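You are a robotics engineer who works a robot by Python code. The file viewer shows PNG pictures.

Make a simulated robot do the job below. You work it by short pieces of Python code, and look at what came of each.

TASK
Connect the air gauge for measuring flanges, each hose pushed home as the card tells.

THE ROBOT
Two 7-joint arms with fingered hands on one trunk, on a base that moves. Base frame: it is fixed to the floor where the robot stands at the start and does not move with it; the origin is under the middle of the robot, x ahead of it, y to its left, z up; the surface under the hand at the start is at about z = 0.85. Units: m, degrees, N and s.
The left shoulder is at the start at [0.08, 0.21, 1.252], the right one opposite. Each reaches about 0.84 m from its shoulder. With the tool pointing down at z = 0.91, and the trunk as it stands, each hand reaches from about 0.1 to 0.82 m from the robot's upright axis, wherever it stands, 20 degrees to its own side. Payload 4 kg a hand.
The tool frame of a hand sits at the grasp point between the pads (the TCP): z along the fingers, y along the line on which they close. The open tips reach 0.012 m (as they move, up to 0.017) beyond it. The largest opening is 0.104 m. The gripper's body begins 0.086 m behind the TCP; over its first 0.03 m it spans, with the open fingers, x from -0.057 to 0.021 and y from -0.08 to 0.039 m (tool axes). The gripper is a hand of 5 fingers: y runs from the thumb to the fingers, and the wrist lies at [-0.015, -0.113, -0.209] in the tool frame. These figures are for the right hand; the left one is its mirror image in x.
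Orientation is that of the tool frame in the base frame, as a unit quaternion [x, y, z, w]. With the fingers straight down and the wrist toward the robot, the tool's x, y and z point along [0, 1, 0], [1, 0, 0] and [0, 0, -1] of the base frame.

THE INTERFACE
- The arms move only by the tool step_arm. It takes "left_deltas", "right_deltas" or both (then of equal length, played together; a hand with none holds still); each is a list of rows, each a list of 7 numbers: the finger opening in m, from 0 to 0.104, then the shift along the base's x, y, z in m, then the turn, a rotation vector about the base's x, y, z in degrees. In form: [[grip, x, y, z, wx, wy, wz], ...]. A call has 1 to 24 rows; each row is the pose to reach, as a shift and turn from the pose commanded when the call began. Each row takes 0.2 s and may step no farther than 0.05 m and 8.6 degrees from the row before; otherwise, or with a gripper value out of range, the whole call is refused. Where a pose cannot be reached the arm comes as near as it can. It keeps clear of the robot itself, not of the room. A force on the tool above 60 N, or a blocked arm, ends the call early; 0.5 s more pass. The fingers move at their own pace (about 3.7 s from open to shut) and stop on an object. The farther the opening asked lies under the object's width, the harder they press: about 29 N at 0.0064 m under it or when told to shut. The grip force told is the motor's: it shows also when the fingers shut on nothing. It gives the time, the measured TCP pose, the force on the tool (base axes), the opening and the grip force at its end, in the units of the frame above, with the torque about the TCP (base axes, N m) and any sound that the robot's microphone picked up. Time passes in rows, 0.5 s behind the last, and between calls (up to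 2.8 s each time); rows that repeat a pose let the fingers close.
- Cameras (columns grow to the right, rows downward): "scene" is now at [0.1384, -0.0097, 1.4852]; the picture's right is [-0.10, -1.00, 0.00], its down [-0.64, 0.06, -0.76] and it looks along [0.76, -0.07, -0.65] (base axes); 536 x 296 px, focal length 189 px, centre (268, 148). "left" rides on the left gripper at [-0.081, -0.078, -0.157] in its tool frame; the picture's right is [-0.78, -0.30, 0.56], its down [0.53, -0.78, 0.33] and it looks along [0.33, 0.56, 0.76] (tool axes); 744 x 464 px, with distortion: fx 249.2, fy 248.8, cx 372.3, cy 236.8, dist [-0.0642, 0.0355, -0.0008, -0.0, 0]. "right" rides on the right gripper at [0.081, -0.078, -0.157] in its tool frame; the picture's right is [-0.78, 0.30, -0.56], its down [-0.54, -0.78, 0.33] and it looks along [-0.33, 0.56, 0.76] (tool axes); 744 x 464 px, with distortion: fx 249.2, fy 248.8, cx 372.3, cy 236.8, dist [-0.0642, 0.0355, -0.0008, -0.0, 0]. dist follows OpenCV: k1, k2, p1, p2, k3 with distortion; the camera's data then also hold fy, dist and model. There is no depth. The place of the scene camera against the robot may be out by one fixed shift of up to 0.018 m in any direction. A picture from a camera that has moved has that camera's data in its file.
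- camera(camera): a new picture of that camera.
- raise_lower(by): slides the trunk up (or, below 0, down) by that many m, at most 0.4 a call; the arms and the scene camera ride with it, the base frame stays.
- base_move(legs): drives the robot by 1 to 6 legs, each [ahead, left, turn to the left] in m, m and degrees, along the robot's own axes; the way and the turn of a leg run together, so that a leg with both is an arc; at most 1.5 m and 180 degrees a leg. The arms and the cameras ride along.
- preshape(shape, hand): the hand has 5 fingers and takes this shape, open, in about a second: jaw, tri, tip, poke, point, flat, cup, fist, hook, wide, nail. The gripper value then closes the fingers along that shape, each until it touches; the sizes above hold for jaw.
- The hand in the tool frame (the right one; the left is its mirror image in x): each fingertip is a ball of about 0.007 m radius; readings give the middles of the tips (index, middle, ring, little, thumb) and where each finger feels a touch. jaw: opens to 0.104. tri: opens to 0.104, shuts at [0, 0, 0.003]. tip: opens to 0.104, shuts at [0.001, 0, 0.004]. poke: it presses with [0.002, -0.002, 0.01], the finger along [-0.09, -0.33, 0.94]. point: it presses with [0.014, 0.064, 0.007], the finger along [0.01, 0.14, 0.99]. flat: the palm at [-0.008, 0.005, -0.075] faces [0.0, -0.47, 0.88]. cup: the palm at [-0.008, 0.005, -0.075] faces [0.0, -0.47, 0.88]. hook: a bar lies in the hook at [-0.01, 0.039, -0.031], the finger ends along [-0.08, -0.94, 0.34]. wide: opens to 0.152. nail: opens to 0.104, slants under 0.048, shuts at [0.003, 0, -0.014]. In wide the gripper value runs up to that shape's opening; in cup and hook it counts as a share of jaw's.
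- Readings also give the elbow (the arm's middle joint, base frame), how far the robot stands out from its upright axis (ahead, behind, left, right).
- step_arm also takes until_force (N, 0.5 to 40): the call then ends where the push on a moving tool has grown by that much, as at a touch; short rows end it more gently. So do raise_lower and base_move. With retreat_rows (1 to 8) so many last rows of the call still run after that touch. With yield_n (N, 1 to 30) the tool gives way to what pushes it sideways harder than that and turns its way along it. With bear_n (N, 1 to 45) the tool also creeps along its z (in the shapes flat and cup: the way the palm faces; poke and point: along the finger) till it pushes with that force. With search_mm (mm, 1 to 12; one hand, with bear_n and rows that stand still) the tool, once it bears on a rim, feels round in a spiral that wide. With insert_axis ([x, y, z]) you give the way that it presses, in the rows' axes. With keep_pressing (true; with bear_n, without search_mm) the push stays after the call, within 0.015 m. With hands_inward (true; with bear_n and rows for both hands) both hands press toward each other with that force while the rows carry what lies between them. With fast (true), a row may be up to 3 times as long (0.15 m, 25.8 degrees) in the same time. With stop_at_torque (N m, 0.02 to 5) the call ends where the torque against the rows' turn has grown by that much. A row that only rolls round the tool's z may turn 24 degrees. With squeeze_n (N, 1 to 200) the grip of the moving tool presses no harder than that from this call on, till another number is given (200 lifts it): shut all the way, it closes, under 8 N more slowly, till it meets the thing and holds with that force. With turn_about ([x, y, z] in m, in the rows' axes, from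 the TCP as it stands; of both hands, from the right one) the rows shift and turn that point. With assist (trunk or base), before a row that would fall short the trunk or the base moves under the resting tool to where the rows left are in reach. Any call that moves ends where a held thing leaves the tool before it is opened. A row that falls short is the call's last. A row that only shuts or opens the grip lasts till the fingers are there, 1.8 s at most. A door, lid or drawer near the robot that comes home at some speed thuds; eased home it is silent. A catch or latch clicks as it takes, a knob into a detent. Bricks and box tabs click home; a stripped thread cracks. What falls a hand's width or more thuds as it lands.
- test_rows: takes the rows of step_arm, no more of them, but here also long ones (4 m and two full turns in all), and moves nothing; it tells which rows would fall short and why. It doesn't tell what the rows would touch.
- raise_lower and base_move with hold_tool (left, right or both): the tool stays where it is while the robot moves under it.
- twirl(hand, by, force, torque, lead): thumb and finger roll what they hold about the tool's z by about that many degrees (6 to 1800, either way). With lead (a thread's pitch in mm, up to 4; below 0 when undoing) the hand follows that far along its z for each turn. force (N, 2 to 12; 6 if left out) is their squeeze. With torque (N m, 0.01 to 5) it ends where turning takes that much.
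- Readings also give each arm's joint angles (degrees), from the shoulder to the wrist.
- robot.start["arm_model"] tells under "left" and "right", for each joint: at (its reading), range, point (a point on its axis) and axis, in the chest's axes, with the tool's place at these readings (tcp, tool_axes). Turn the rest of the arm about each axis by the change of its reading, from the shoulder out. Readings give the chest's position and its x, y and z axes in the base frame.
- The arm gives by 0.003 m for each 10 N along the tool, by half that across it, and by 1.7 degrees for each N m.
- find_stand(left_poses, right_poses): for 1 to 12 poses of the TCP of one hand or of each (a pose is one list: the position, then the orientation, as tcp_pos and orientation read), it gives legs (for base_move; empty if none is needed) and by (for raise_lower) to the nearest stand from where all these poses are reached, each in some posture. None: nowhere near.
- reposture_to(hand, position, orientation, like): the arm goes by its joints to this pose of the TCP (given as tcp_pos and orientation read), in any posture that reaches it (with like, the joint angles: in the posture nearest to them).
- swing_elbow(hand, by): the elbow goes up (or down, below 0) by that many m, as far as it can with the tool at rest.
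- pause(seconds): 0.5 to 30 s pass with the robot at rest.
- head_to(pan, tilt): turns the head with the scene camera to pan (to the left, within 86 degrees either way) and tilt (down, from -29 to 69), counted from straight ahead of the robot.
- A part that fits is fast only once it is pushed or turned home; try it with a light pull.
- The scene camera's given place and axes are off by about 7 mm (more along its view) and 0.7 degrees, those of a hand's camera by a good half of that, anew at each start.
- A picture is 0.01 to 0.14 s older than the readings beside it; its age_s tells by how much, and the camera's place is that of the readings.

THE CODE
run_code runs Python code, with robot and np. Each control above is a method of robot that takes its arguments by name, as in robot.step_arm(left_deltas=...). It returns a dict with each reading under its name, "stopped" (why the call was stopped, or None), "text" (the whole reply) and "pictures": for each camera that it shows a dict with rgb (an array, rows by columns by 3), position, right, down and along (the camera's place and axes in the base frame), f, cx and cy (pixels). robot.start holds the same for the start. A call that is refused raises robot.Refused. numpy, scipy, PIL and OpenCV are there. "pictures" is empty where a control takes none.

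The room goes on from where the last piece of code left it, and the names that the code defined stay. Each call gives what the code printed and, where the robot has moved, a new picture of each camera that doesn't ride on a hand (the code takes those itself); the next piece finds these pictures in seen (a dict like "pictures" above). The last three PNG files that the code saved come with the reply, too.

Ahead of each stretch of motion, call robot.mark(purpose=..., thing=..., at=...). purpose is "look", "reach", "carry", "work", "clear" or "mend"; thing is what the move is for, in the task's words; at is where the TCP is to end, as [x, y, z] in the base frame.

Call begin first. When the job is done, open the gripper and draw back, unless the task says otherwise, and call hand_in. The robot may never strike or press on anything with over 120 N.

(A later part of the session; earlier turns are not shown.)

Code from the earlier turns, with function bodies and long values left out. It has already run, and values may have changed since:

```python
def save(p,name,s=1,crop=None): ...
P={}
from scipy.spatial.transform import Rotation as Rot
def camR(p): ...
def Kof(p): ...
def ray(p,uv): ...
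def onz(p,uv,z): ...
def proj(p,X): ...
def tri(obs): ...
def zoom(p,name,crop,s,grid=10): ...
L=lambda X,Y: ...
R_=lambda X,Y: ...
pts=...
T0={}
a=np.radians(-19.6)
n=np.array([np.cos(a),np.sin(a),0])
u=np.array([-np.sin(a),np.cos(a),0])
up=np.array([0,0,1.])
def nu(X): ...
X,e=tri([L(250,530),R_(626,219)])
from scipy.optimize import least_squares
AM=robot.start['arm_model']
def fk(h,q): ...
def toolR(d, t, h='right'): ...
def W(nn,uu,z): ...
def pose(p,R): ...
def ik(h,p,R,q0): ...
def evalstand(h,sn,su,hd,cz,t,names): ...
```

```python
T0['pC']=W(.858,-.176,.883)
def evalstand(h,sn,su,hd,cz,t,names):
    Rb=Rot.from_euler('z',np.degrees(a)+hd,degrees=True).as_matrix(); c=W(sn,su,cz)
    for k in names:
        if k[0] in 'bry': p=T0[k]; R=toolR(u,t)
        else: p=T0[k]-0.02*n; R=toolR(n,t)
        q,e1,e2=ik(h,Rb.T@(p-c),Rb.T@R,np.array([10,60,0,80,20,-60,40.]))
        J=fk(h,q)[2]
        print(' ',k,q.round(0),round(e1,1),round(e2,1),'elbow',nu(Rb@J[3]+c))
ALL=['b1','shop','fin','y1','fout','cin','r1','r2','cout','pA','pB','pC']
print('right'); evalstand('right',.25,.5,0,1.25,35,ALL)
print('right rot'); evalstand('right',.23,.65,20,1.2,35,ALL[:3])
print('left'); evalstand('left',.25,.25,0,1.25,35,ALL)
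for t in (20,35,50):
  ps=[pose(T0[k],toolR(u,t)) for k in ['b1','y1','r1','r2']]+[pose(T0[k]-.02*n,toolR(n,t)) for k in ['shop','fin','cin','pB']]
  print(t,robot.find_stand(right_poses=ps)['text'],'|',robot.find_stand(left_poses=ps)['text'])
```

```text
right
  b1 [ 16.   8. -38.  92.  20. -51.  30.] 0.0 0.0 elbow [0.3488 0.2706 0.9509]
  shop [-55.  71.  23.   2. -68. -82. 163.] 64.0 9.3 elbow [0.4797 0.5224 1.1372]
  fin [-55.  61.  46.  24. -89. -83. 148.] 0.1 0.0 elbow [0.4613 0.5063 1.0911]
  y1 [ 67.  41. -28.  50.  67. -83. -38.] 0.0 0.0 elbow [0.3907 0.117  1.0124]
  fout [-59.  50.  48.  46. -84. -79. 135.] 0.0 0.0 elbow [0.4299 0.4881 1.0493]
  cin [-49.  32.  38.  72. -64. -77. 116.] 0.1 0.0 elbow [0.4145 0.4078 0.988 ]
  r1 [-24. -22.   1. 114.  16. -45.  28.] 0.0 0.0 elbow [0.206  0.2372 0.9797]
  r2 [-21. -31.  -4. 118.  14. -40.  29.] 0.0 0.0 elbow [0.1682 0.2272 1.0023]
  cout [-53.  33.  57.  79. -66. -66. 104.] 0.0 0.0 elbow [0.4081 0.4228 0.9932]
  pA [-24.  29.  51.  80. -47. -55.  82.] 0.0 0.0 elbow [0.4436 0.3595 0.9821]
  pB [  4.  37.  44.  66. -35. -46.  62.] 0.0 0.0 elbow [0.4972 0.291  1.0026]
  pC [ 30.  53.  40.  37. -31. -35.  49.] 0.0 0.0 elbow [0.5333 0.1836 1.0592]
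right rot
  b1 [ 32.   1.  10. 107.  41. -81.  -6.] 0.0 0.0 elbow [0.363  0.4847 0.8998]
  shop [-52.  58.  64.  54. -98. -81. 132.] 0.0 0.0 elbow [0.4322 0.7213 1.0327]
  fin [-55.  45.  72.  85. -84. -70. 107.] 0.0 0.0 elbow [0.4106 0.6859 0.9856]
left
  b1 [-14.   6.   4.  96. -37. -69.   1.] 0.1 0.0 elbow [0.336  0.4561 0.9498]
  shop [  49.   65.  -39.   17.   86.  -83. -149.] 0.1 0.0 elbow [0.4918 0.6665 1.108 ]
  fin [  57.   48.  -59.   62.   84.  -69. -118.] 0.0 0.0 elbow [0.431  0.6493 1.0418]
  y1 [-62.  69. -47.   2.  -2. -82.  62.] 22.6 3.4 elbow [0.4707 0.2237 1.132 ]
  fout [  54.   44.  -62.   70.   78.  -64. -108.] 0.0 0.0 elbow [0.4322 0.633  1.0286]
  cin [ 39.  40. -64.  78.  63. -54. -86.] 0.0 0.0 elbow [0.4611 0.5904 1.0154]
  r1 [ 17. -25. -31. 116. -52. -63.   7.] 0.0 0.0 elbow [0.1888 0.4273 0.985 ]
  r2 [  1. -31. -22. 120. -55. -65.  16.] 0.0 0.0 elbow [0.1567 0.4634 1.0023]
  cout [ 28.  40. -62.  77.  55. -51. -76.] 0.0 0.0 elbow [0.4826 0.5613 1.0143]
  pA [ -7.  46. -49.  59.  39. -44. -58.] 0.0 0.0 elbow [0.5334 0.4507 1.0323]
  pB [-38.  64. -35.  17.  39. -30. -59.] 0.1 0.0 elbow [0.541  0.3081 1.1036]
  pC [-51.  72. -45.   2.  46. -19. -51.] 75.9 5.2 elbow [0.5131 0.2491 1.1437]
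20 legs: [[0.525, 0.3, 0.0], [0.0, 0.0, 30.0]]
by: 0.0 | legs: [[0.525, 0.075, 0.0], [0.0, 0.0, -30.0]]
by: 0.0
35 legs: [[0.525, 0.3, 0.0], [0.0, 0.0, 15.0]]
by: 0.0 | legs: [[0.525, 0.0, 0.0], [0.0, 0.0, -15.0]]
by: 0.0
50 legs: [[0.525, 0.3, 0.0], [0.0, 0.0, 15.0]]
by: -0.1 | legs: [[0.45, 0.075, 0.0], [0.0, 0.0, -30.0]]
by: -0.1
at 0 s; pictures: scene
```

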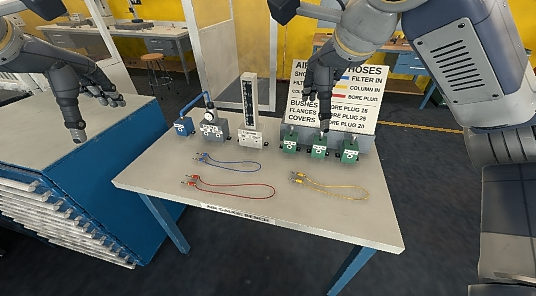

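```python
def insR(t,roll): return Rot.from_rotvec(n*np.radians(roll)).as_matrix()@toolR(n,t)
print('wrist offset',nu(insR(28,25)@np.array([-.015,-.113,-.209])))
def evalstand(h,sn,su,hd,cz,t,roll,names):
    Rb=Rot.from_euler('z',np.degrees(a)+hd,degrees=True).as_matrix(); c=W(sn,su,cz)
    print(sn,su,hd,cz,t,roll)
    for k in names:
        if k[0] in 'bry': p=T0[k]; R=toolR(u,t)
        else: p=T0[k]-0.02*n; R=insR(t,roll)
        q,e1,e2=ik(h,Rb.T@(p-c),Rb.T@R,np.array([10,60,0,80,20,-60,40.]))
        J=fk(h,q)[2]
        print(' ',k,q.round(0),round(e1,1),round(e2,1),'elbow',nu(Rb@J[3]+c))
evalstand('right',.26,.57,0,1.25,28,25,ALL)
evalstand('right',.25,.56,15,1.25,28,25,ALL)
evalstand('right',.25,.53,20,1.22,28,25,ALL)
```

```text
wrist offset [-0.1114  0.0274  0.2086]
0.26 0.57 0 1.25 28 25
  b1 [ 23.   4. -34.  98.  20. -60.  17.] 0.0 0.0 elbow [0.3362 0.3481 0.9497]
  shop [-56.  67.  58.  24. -79. -72. 146.] 0.1 0.0 elbow [0.4768 0.5944 1.1252]
  fin [-63.  53.  67.  67. -65. -73. 112.] 0.1 0.0 elbow [0.4267 0.5776 1.0638]
  y1 [ 62.  48. -10.  38.  52. -86. -50.] 0.1 0.0 elbow [0.4326 0.1728 1.0349]
  fout [-56.  43.  58.  75. -51. -78. 105.] 0.1 0.0 elbow [0.4331 0.5334 1.0246]
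  cin [-37.  35.  52.  84. -35. -80.  87.] 0.1 0.0 elbow [0.4557 0.47   0.9971]
  r1 [  1. -27.  -4. 119.  24. -54.   4.] 0.0 0.0 elbow [0.1837 0.3601 0.9913]
  r2 [ -9. -37.   1. 123.  25. -47.   7.] 0.0 0.0 elbow [0.1448 0.3306 1.0204]
  cout [-29.  37.  56.  84. -33. -78.  75.] 0.1 0.0 elbow [0.4781 0.4569 1.0034]
  pA [ -2.  50.  62.  68. -33. -70.  50.] 0.0 0.0 elbow [0.5594 0.3862 1.0499]
  pB [ 28.  61.  52.  35. -33. -61.  46.] 0.0 0.0 elbow [0.571  0.2506 1.0965]
  pC [ 52.  74.  10.   2.  -0. -46.  49.] 43.8 5.0 elbow [0.5142 0.139  1.149 ]
0.25 0.56 15 1.25 28 25
  b1 [-11.  -6.  19. 106.  21. -60.  14.] 0.0 0.0 elbow [0.333  0.3613 0.9533]
  shop [-54.  63.  70.  45. -82. -72. 137.] 0.0 0.0 elbow [0.4554 0.6315 1.1105]
  fin [-54.  43.  63.  79. -55. -80. 112.] 0.1 0.0 elbow [0.4335 0.5693 1.026 ]
  y1 [ 57.  61.  79.  41. -23. -96. -77.] 0.0 0.0 elbow [0.5862 0.2173 1.1021]
  fout [-54.  44.  74.  87. -55. -75.  98.] 0.1 0.0 elbow [0.4359 0.5759 1.0326]
  cin [-28.  28.  58.  94. -31. -83.  84.] 0.1 0.0 elbow [0.4655 0.4795 0.9814]
  r1 [ 12. -37.   2. 124.  30. -50.  -1.] 0.0 0.0 elbow [0.1815 0.3686 1.0231]
  r2 [ 18. -47.   1. 126.  36. -46. -12.] 0.0 0.0 elbow [0.1451 0.3892 1.061 ]
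  cout [-24.  40.  75.  93. -35. -76.  63.] 0.1 0.0 elbow [0.5133 0.5088 1.0162]
  pA [ 13.  47.  65.  76. -29. -74.  44.] 0.0 0.0 elbow [0.5901 0.4021 1.0381]
  pB [ 42.  61.  62.  43. -36. -64.  36.] 0.0 0.0 elbow [0.6162 0.2734 1.0975]
  pC [ 70.  74.  41.   2. -28. -48.  43.] 35.8 4.2 elbow [0.551  0.1496 1.1544]
0.25 0.53 20 1.22 28 25
  b1 [-12.  -6.  20. 113.  17. -64.  22.] 0.0 0.0 elbow [0.3472 0.3368 0.9239]
  shop [-53.  67.  72.  47. -85. -75. 137.] 0.0 0.0 elbow [0.4576 0.6252 1.0969]
  fin [-56.  52.  72.  83. -66. -78. 108.] 0.0 0.0 elbow [0.4314 0.5898 1.0317]
  y1 [  76.   43.   18.   54.   33. -102.  -53.] 0.0 0.0 elbow [0.5061 0.206  0.9865]
  fout [-54.  52.  80.  91. -63. -74.  95.] 0.1 0.0 elbow [0.4386 0.5903 1.034 ]
  cin [-34.  38.  71. 100. -41. -83.  77.] 0.1 0.0 elbow [0.4832 0.5142 0.979 ]
  r1 [  8. -41.   1. 131.  21. -48.  13.] 0.0 0.0 elbow [0.1876 0.3164 1.0056]
  r2 [  6. -52.   0. 133.  20. -39.  13.] 0.1 0.0 elbow [0.1525 0.2977 1.0517]
  cout [-23.  40.  74. 100. -38. -81.  64.] 0.1 0.0 elbow [0.5202 0.5034 0.9889]
  pA [ 13.  47.  66.  84. -30. -80.  43.] 0.1 0.0 elbow [0.6035 0.4011 1.0088]
  pB [ 41.  62.  68.  56. -38. -70.  31.] 0.0 0.0 elbow [0.6462 0.2835 1.0745]
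  pC [ 76.  77.  45.   2. -32. -53.  42.] 14.0 1.8 elbow [0.5679 0.127  1.1388]
at 0 s; pictures: none, as the robot has not moved
```

```python
S=robot.start
def drive(sn,su,hd,st):
    x,y,h=st['robot x, y, heading']; tgt=W(sn,su,0)[:2]; th=np.radians(np.degrees(a)+hd-h); h=np.radians(h)
    d=np.array([[np.cos(h),np.sin(h)],[-np.sin(h),np.cos(h)]])@(tgt-[x,y])
    V=np.eye(2) if abs(th)<1e-6 else np.array([[np.sin(th),-(1-np.cos(th))],[1-np.cos(th),np.sin(th)]])/th
    l=np.linalg.solve(V,d); print('leg',l,np.degrees(th))
    return robot.base_move(legs=[[float(l[0]),float(l[1]),float(np.degrees(th))]])
robot.mark(purpose='reach',thing='blue hose',at=[float(v) for v in T0['b1'].round(3)])
S=drive(.24,.55,15,S); print(S['stopped'],S['robot x, y, heading'])
S=robot.preshape(shape='tip',hand='right'); print(S['text'])
P1={c:robot.camera(camera=c)['pictures'][c] for c in ['scene','left','right']}
save(P1['left'],'l.png',2); save(P1['right'],'r.png',2); save(P1['scene'],'s.png',3)
```

```text
leg [0.39531951 0.45321542] -4.700000000000001
None [0.4234, 0.4355, -5.5]
time: 4.9
left_tcp_pos: [0.9091, 0.6463, 1.3074]
left_orientation: [0.739, 0.673, 0.0, -0.001]
left_force: [0.5, 0.5, 0.0]
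left_torque: [-0.01, 0.0, 0.03]
left_opening: 0.1038
left_gripper_force: 0.1
left_shape: jaw
left_fingertips: [[-0.0059, 0.0581, 0.0035], [0.0111, 0.059, 0.0036], [0.0282, 0.0598, -0.0001], [0.0427, 0.0569, -0.019], [0.0001, -0.0585, 0.002]]
left_joint angles: [50.0, 99.8, -36.2, 93.3, 75.9, -115.4, 35.8]
left_elbow: [0.7288, 0.8512, 1.2865]
right_tcp_pos: [0.8742, 0.2548, 1.3021]
right_orientation: [0.74, 0.673, -0.002, 0.0]
right_force: [-1.2, 0.1, -0.4]
right_torque: [-0.04, 0.03, 0.0]
right_opening: 0.1035
right_gripper_force: 0.1
right_shape: tip
right_fingertips: [[-0.0001, 0.0575, 0.0029], [-0.0087, -0.0036, -0.0459], [-0.0247, -0.0067, -0.0521], [-0.0362, -0.009, -0.0569], [0.0006, -0.0587, 0.0016]]
right_joint angles: [32.9, 106.0, -45.0, 94.2, 74.9, -115.4, 54.6]
right_elbow: [0.7042, 0.0238, 1.324]
trunk travel left (down, up): [-0.627, 0.213]
robot x, y, heading: [0.4234, 0.4355, -5.5]
stands out: [0.54, 0.27, 0.523, 0.456]
chest position: [0.4246, 0.431, 1.2509]
chest axes: [[0.9956, -0.0937, -0.0026], [0.0937, 0.9956, -0.0003], [0.0026, 0.0001, 1.0]]
head pan, tilt: [-5.6, 40.2]
at 5 s; pictures: scene, l.png, r.png, s.png
```

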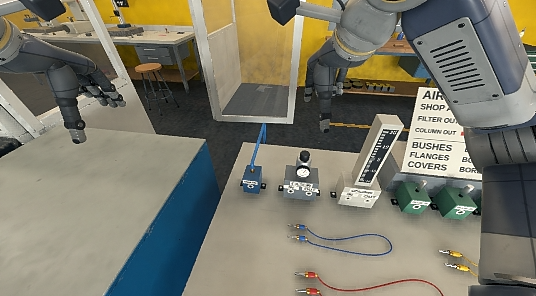

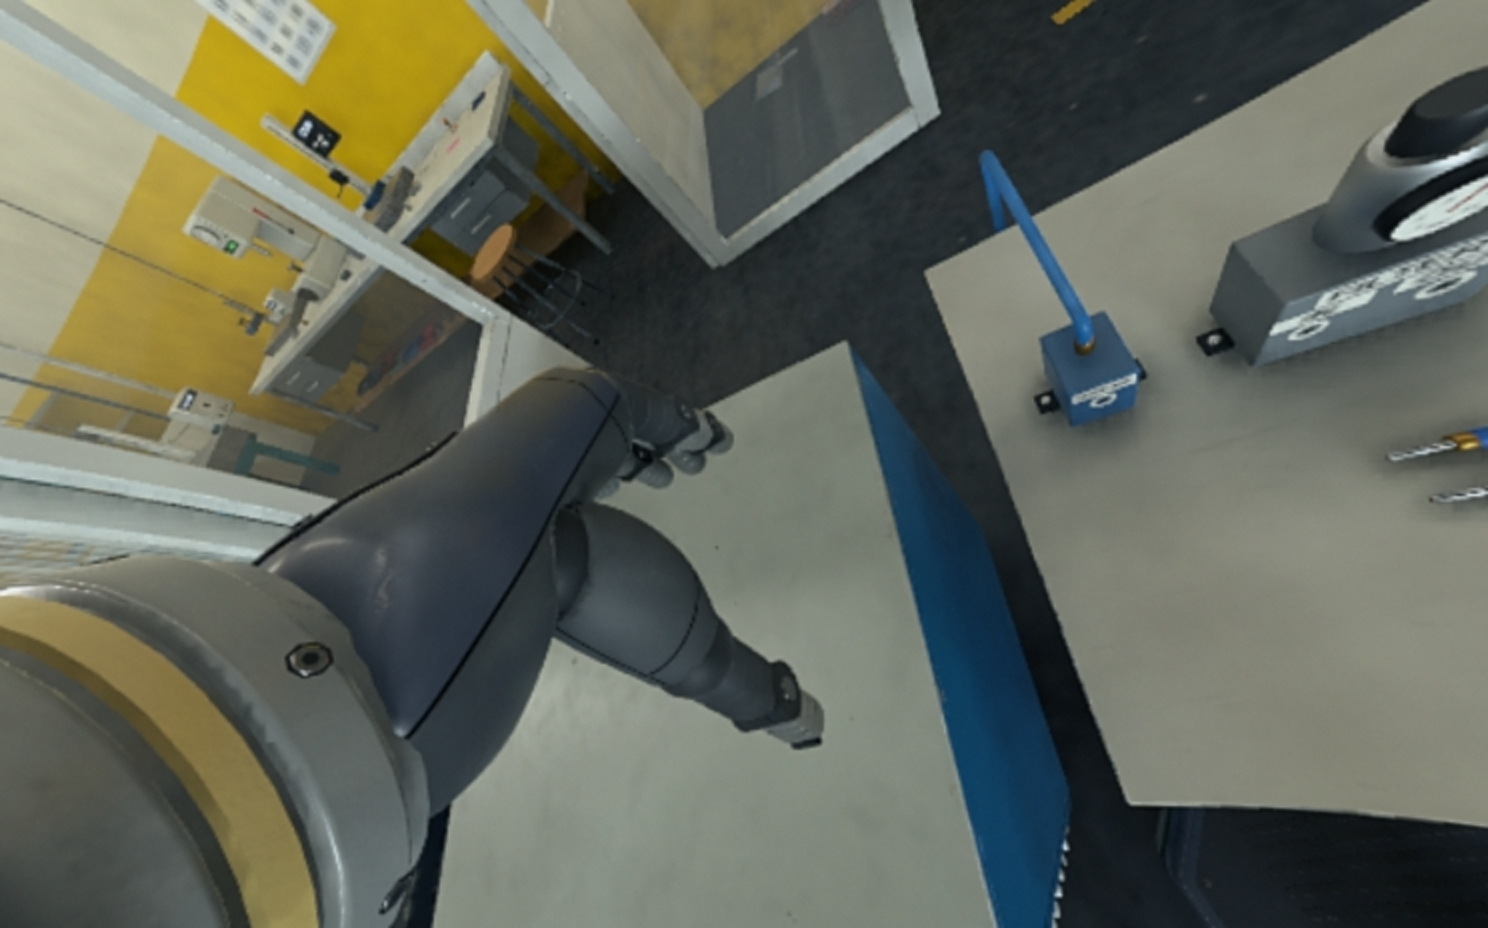

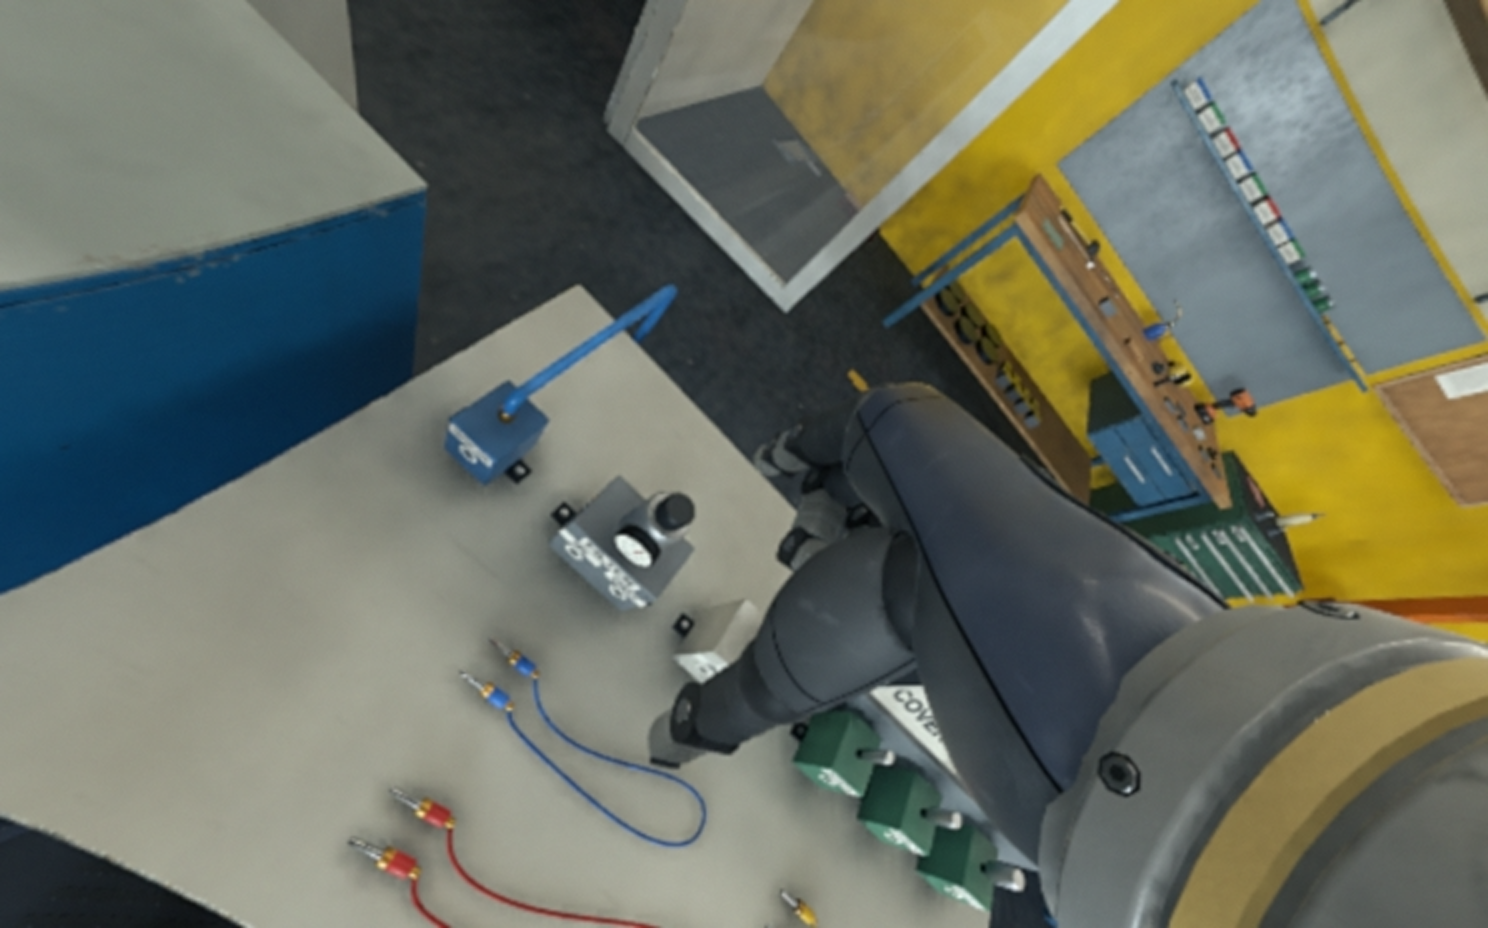

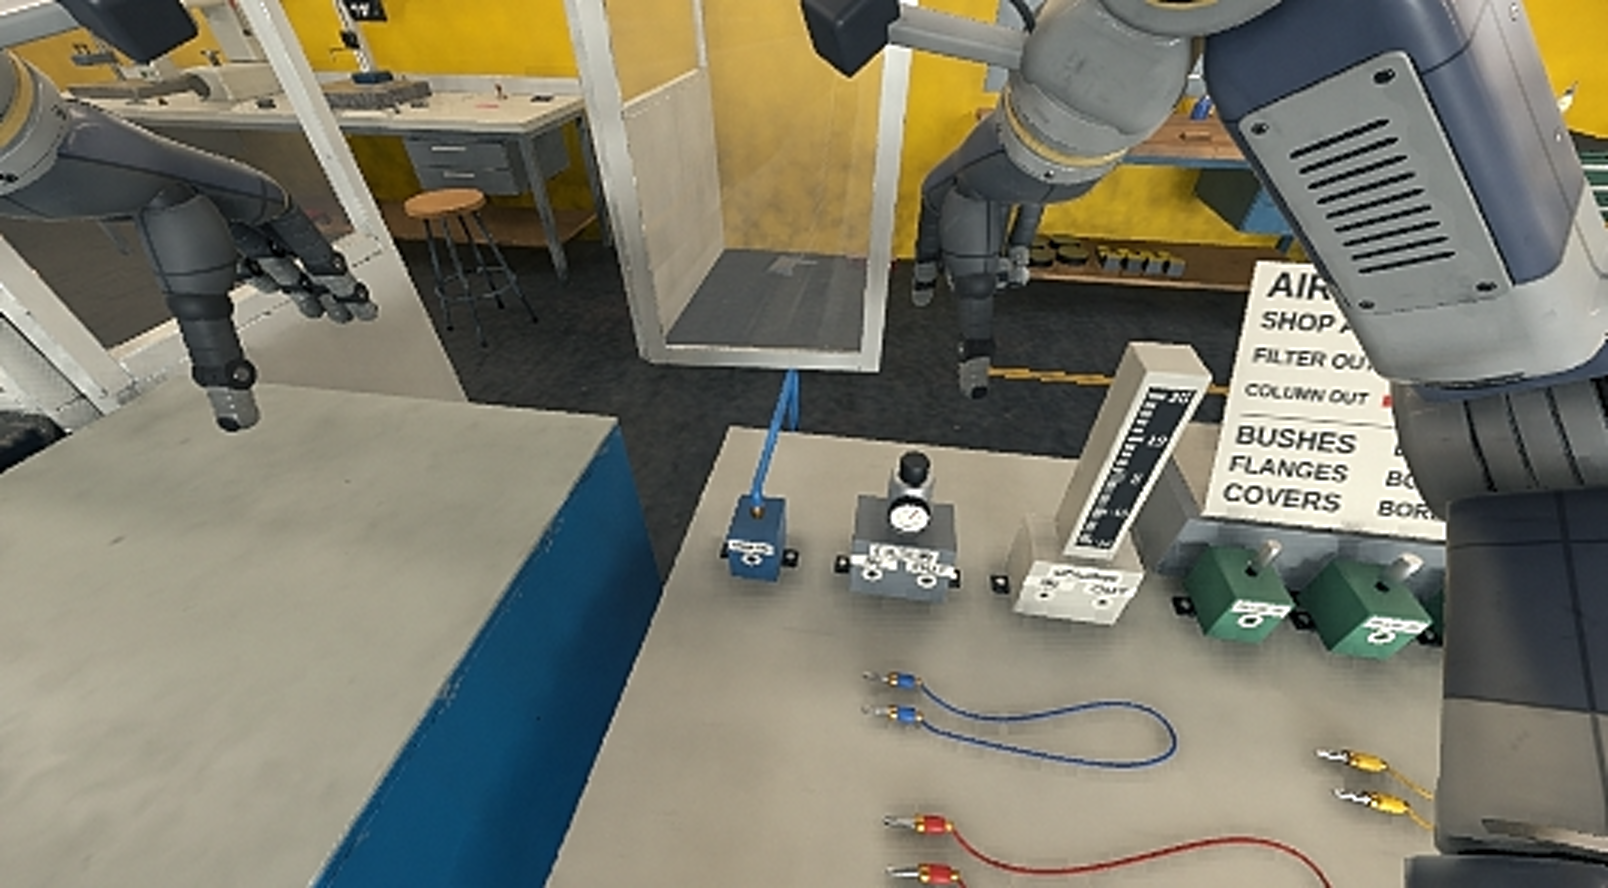

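```python
def cur(st=None):
    st=st or S
    return np.array(st['right_tcp_pos'],float),Rot.from_quat(st['right_orientation']).as_matrix()
def ease(s): return s*s*(3-2*s)
def mkrows(p1,R1,g,via=None,N=None,vmax=0.042,wmax=7.5,rot=(0,1),g0=None):
    p0,R0=cur()
    cps=np.array([p0]+([np.array(v) for v in via] if via else [])+[np.array(p1)])
    def bez(s):
        c=cps.copy()
        while len(c)>1: c=c[:-1]*(1-s)+c[1:]*s
        return c[0]
    rv=Rot.from_matrix(R1@R0.T).as_rotvec(degrees=True)
    for M in ([N] if N else range(2,25)):
        rows=[]
        for i in range(1,M+1):
            t=i/M; s=0.6*ease(t)+0.4*t
            tr=np.clip((t-rot[0])/(rot[1]-rot[0]),0,1); sr=0.5*ease(tr)+0.5*tr
            gi=g(t) if callable(g) else g
            rows.append([float(gi)]+list(map(float,bez(s)-p0))+list(map(float,rv*sr)))
        A=np.diff(np.vstack([np.zeros(7),rows]),axis=0)
        if np.linalg.norm(A[:,1:4],axis=1).max()<=vmax and np.linalg.norm(A[:,4:],axis=1).max()<=wmax: break
    return rows
def rep(st=None):
    st=st or S
    p,R=cur(st)
    print('t',st['time'],'stopped',st['stopped'],'tcp',nu(p),'F',nu(np.array(st['right_force'])).round(1),'open',st['right_opening'],'grip',st['right_gripper_force'],'q',st['right_joint angles'],'elbow',nu(np.array(st['right_elbow'])))
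    for k in st:
        if k not in robot.start: print('   ',k,':',st[k])
def step(rows,**kw):
    global S
    S=robot.step_arm(right_deltas=rows,**kw); rep(); return S
def mark(pur,thing,at): robot.mark(purpose=pur,thing=thing,at=[float(round(v,4)) for v in at])
V={'R0':P['right'],'L0':P['left'],'S0':P['scene'],'R1':P1['right'],'L1':P1['left'],'S1':P1['scene']}
V['R0']['tcp']=cur(robot.start); V['R1']['tcp']=cur(S)
def shot(name,cam='right'):
    p=robot.camera(camera=cam)['pictures'][cam]; p['tcp']=cur(); p['tips']=np.array(S['right_fingertips']); V[name]=p; return p
TILT=28
pre=T0['b2']+0.065*up; Rg=toolR(u,TILT)
rows=mkrows(pre,Rg,0.026,N=14)
tr=robot.test_rows(right_deltas=rows); print(tr['text'])
```

```text
every row is in reach
right fingertips at the last pose, as now bent (base frame): [[0.884, 0.232, 0.91], [0.815, 0.223, 0.949], [0.806, 0.208, 0.948], [0.8, 0.197, 0.946], [0.773, 0.27, 0.911]]
at 5 s; pictures: scene
```

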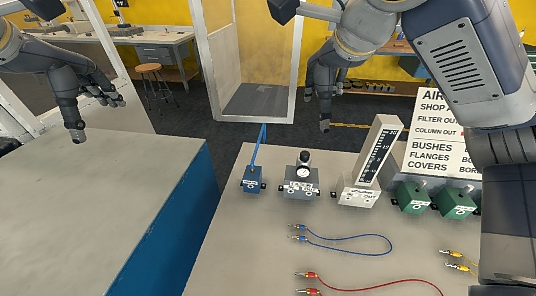

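```python
mark('reach','blue hose',T0['b2'])
step(rows)
shot('R2'); shot('S2','scene'); shot('L2','left')
print(S['right_fingertips'])
save(V['R2'],'r.png',2); save(V['S2'],'s.png',3)
```

```text
t 8.6 stopped None tcp [0.697  0.5137 0.914 ] F [ 0.1  0.  -0.3] open 0.0261 grip 0.0 q [84.4, 50.9, -117.1, 121.6, 18.7, -53.0, 78.0] elbow [0.4476 0.1342 1.0695]
    right joints allow a turn about the tool's z of : [110.0, -250.0]
[[-0.0003, 0.0194, 0.0048], [-0.0083, -0.0039, -0.047], [-0.025, -0.0073, -0.0553], [-0.0354, -0.0081, -0.0625], [0.0001, -0.0207, 0.003]]
at 9 s; pictures: scene, r.png, s.png
```

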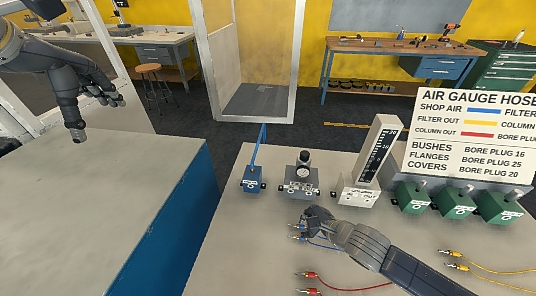

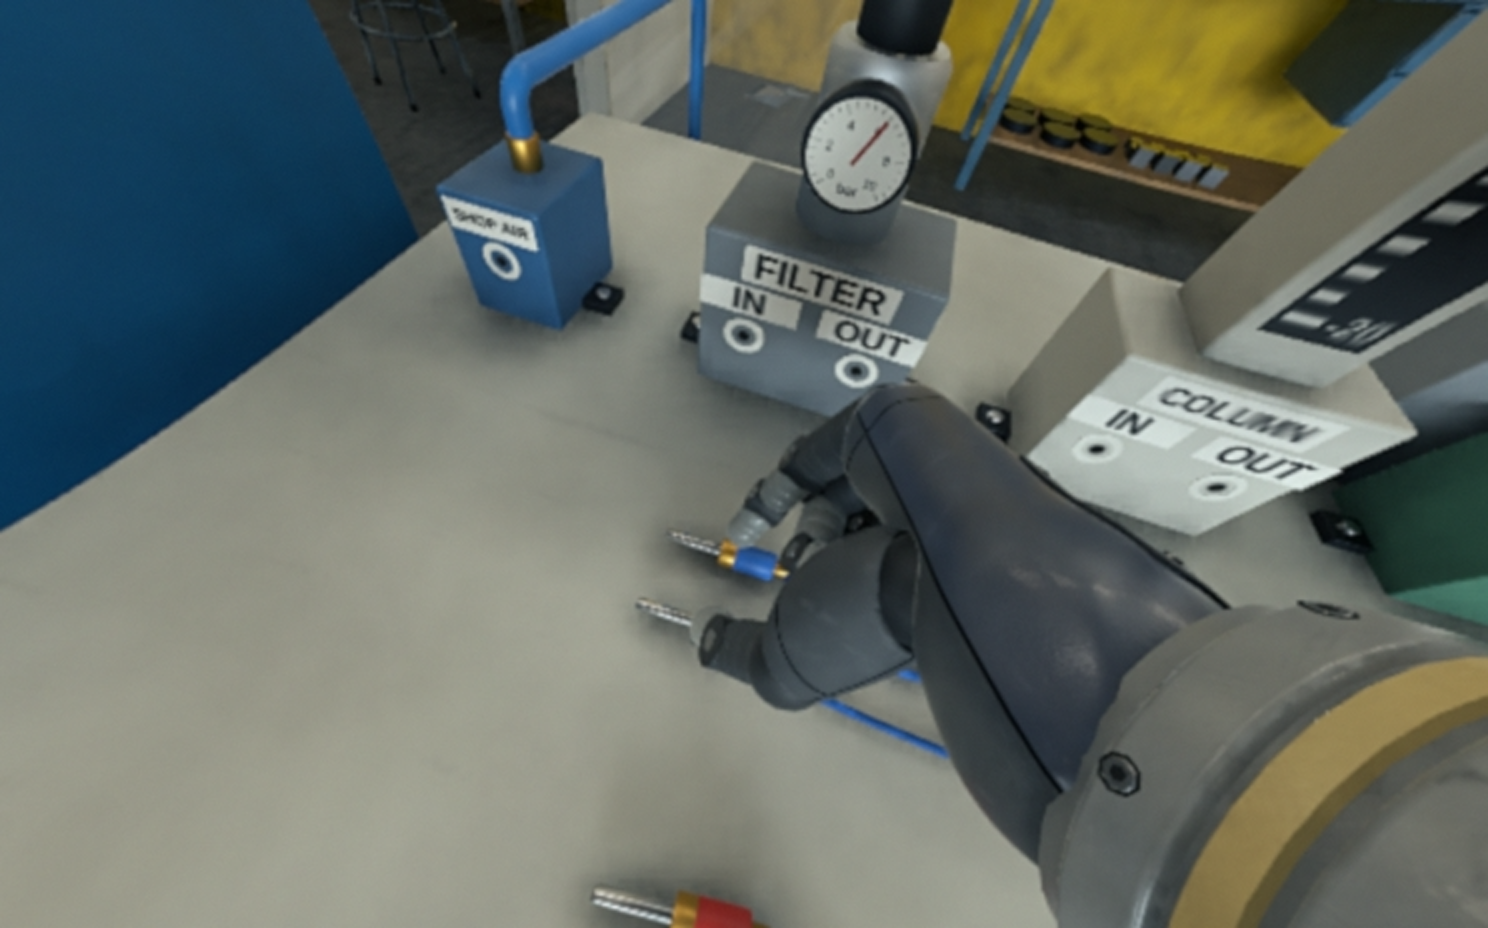

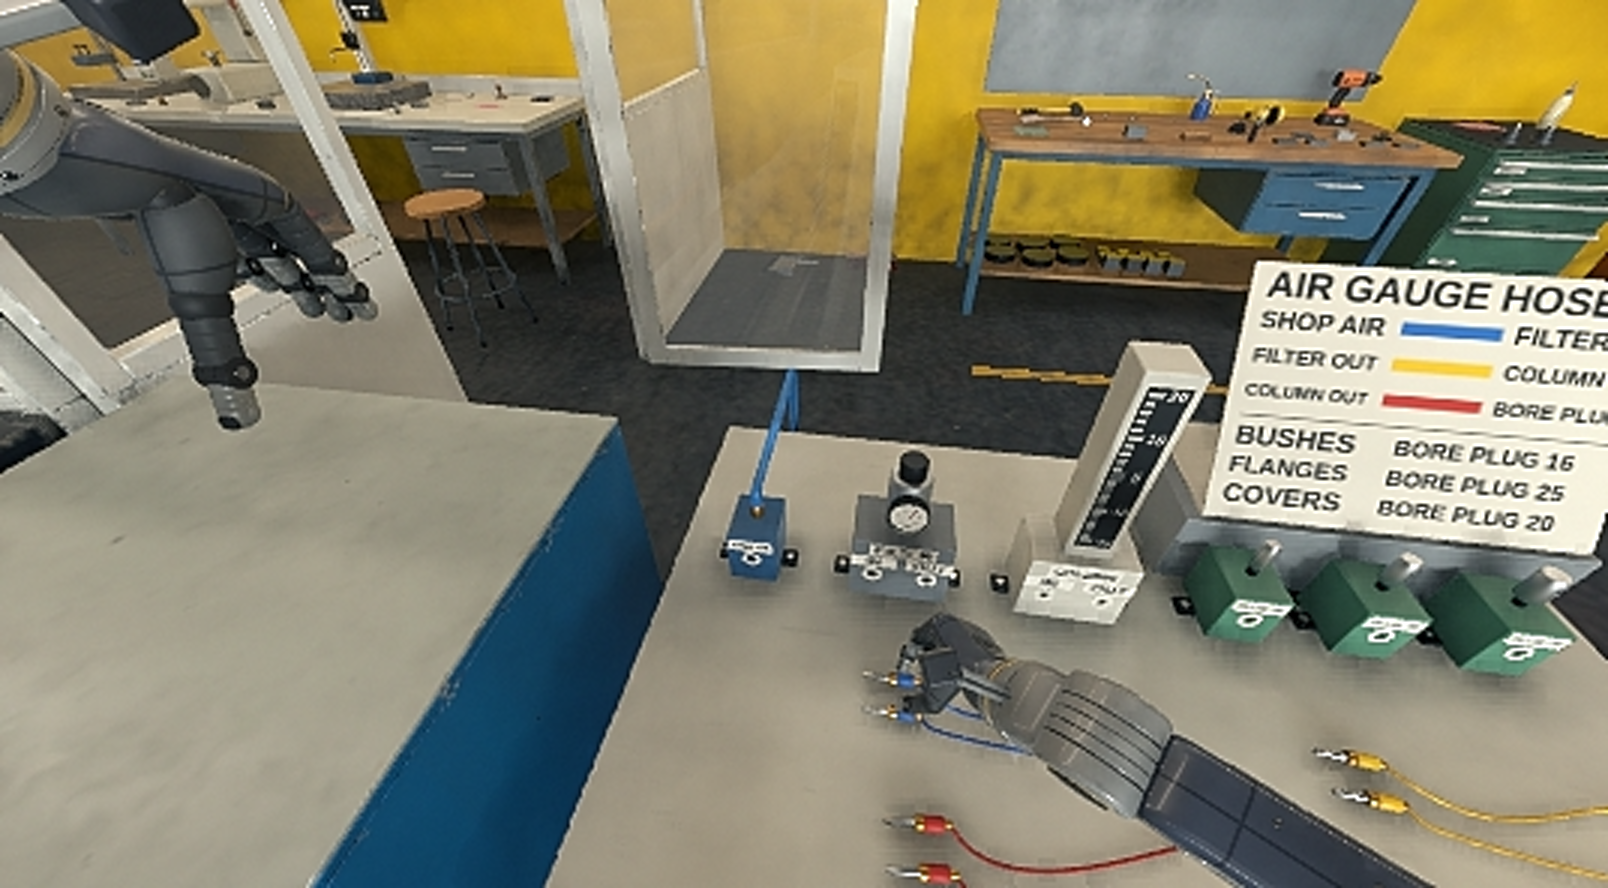

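```python
zoom(V['R2'],'a.png',(300,240,410,340),12,10)
zoom(V['R2'],'b.png',(210,70,480,220),6,10)
zoom(V['R1'],'c.png',(160,180,380,450),5,10)
```

```text
at 9 s; pictures: a.png, b.png, c.png
```

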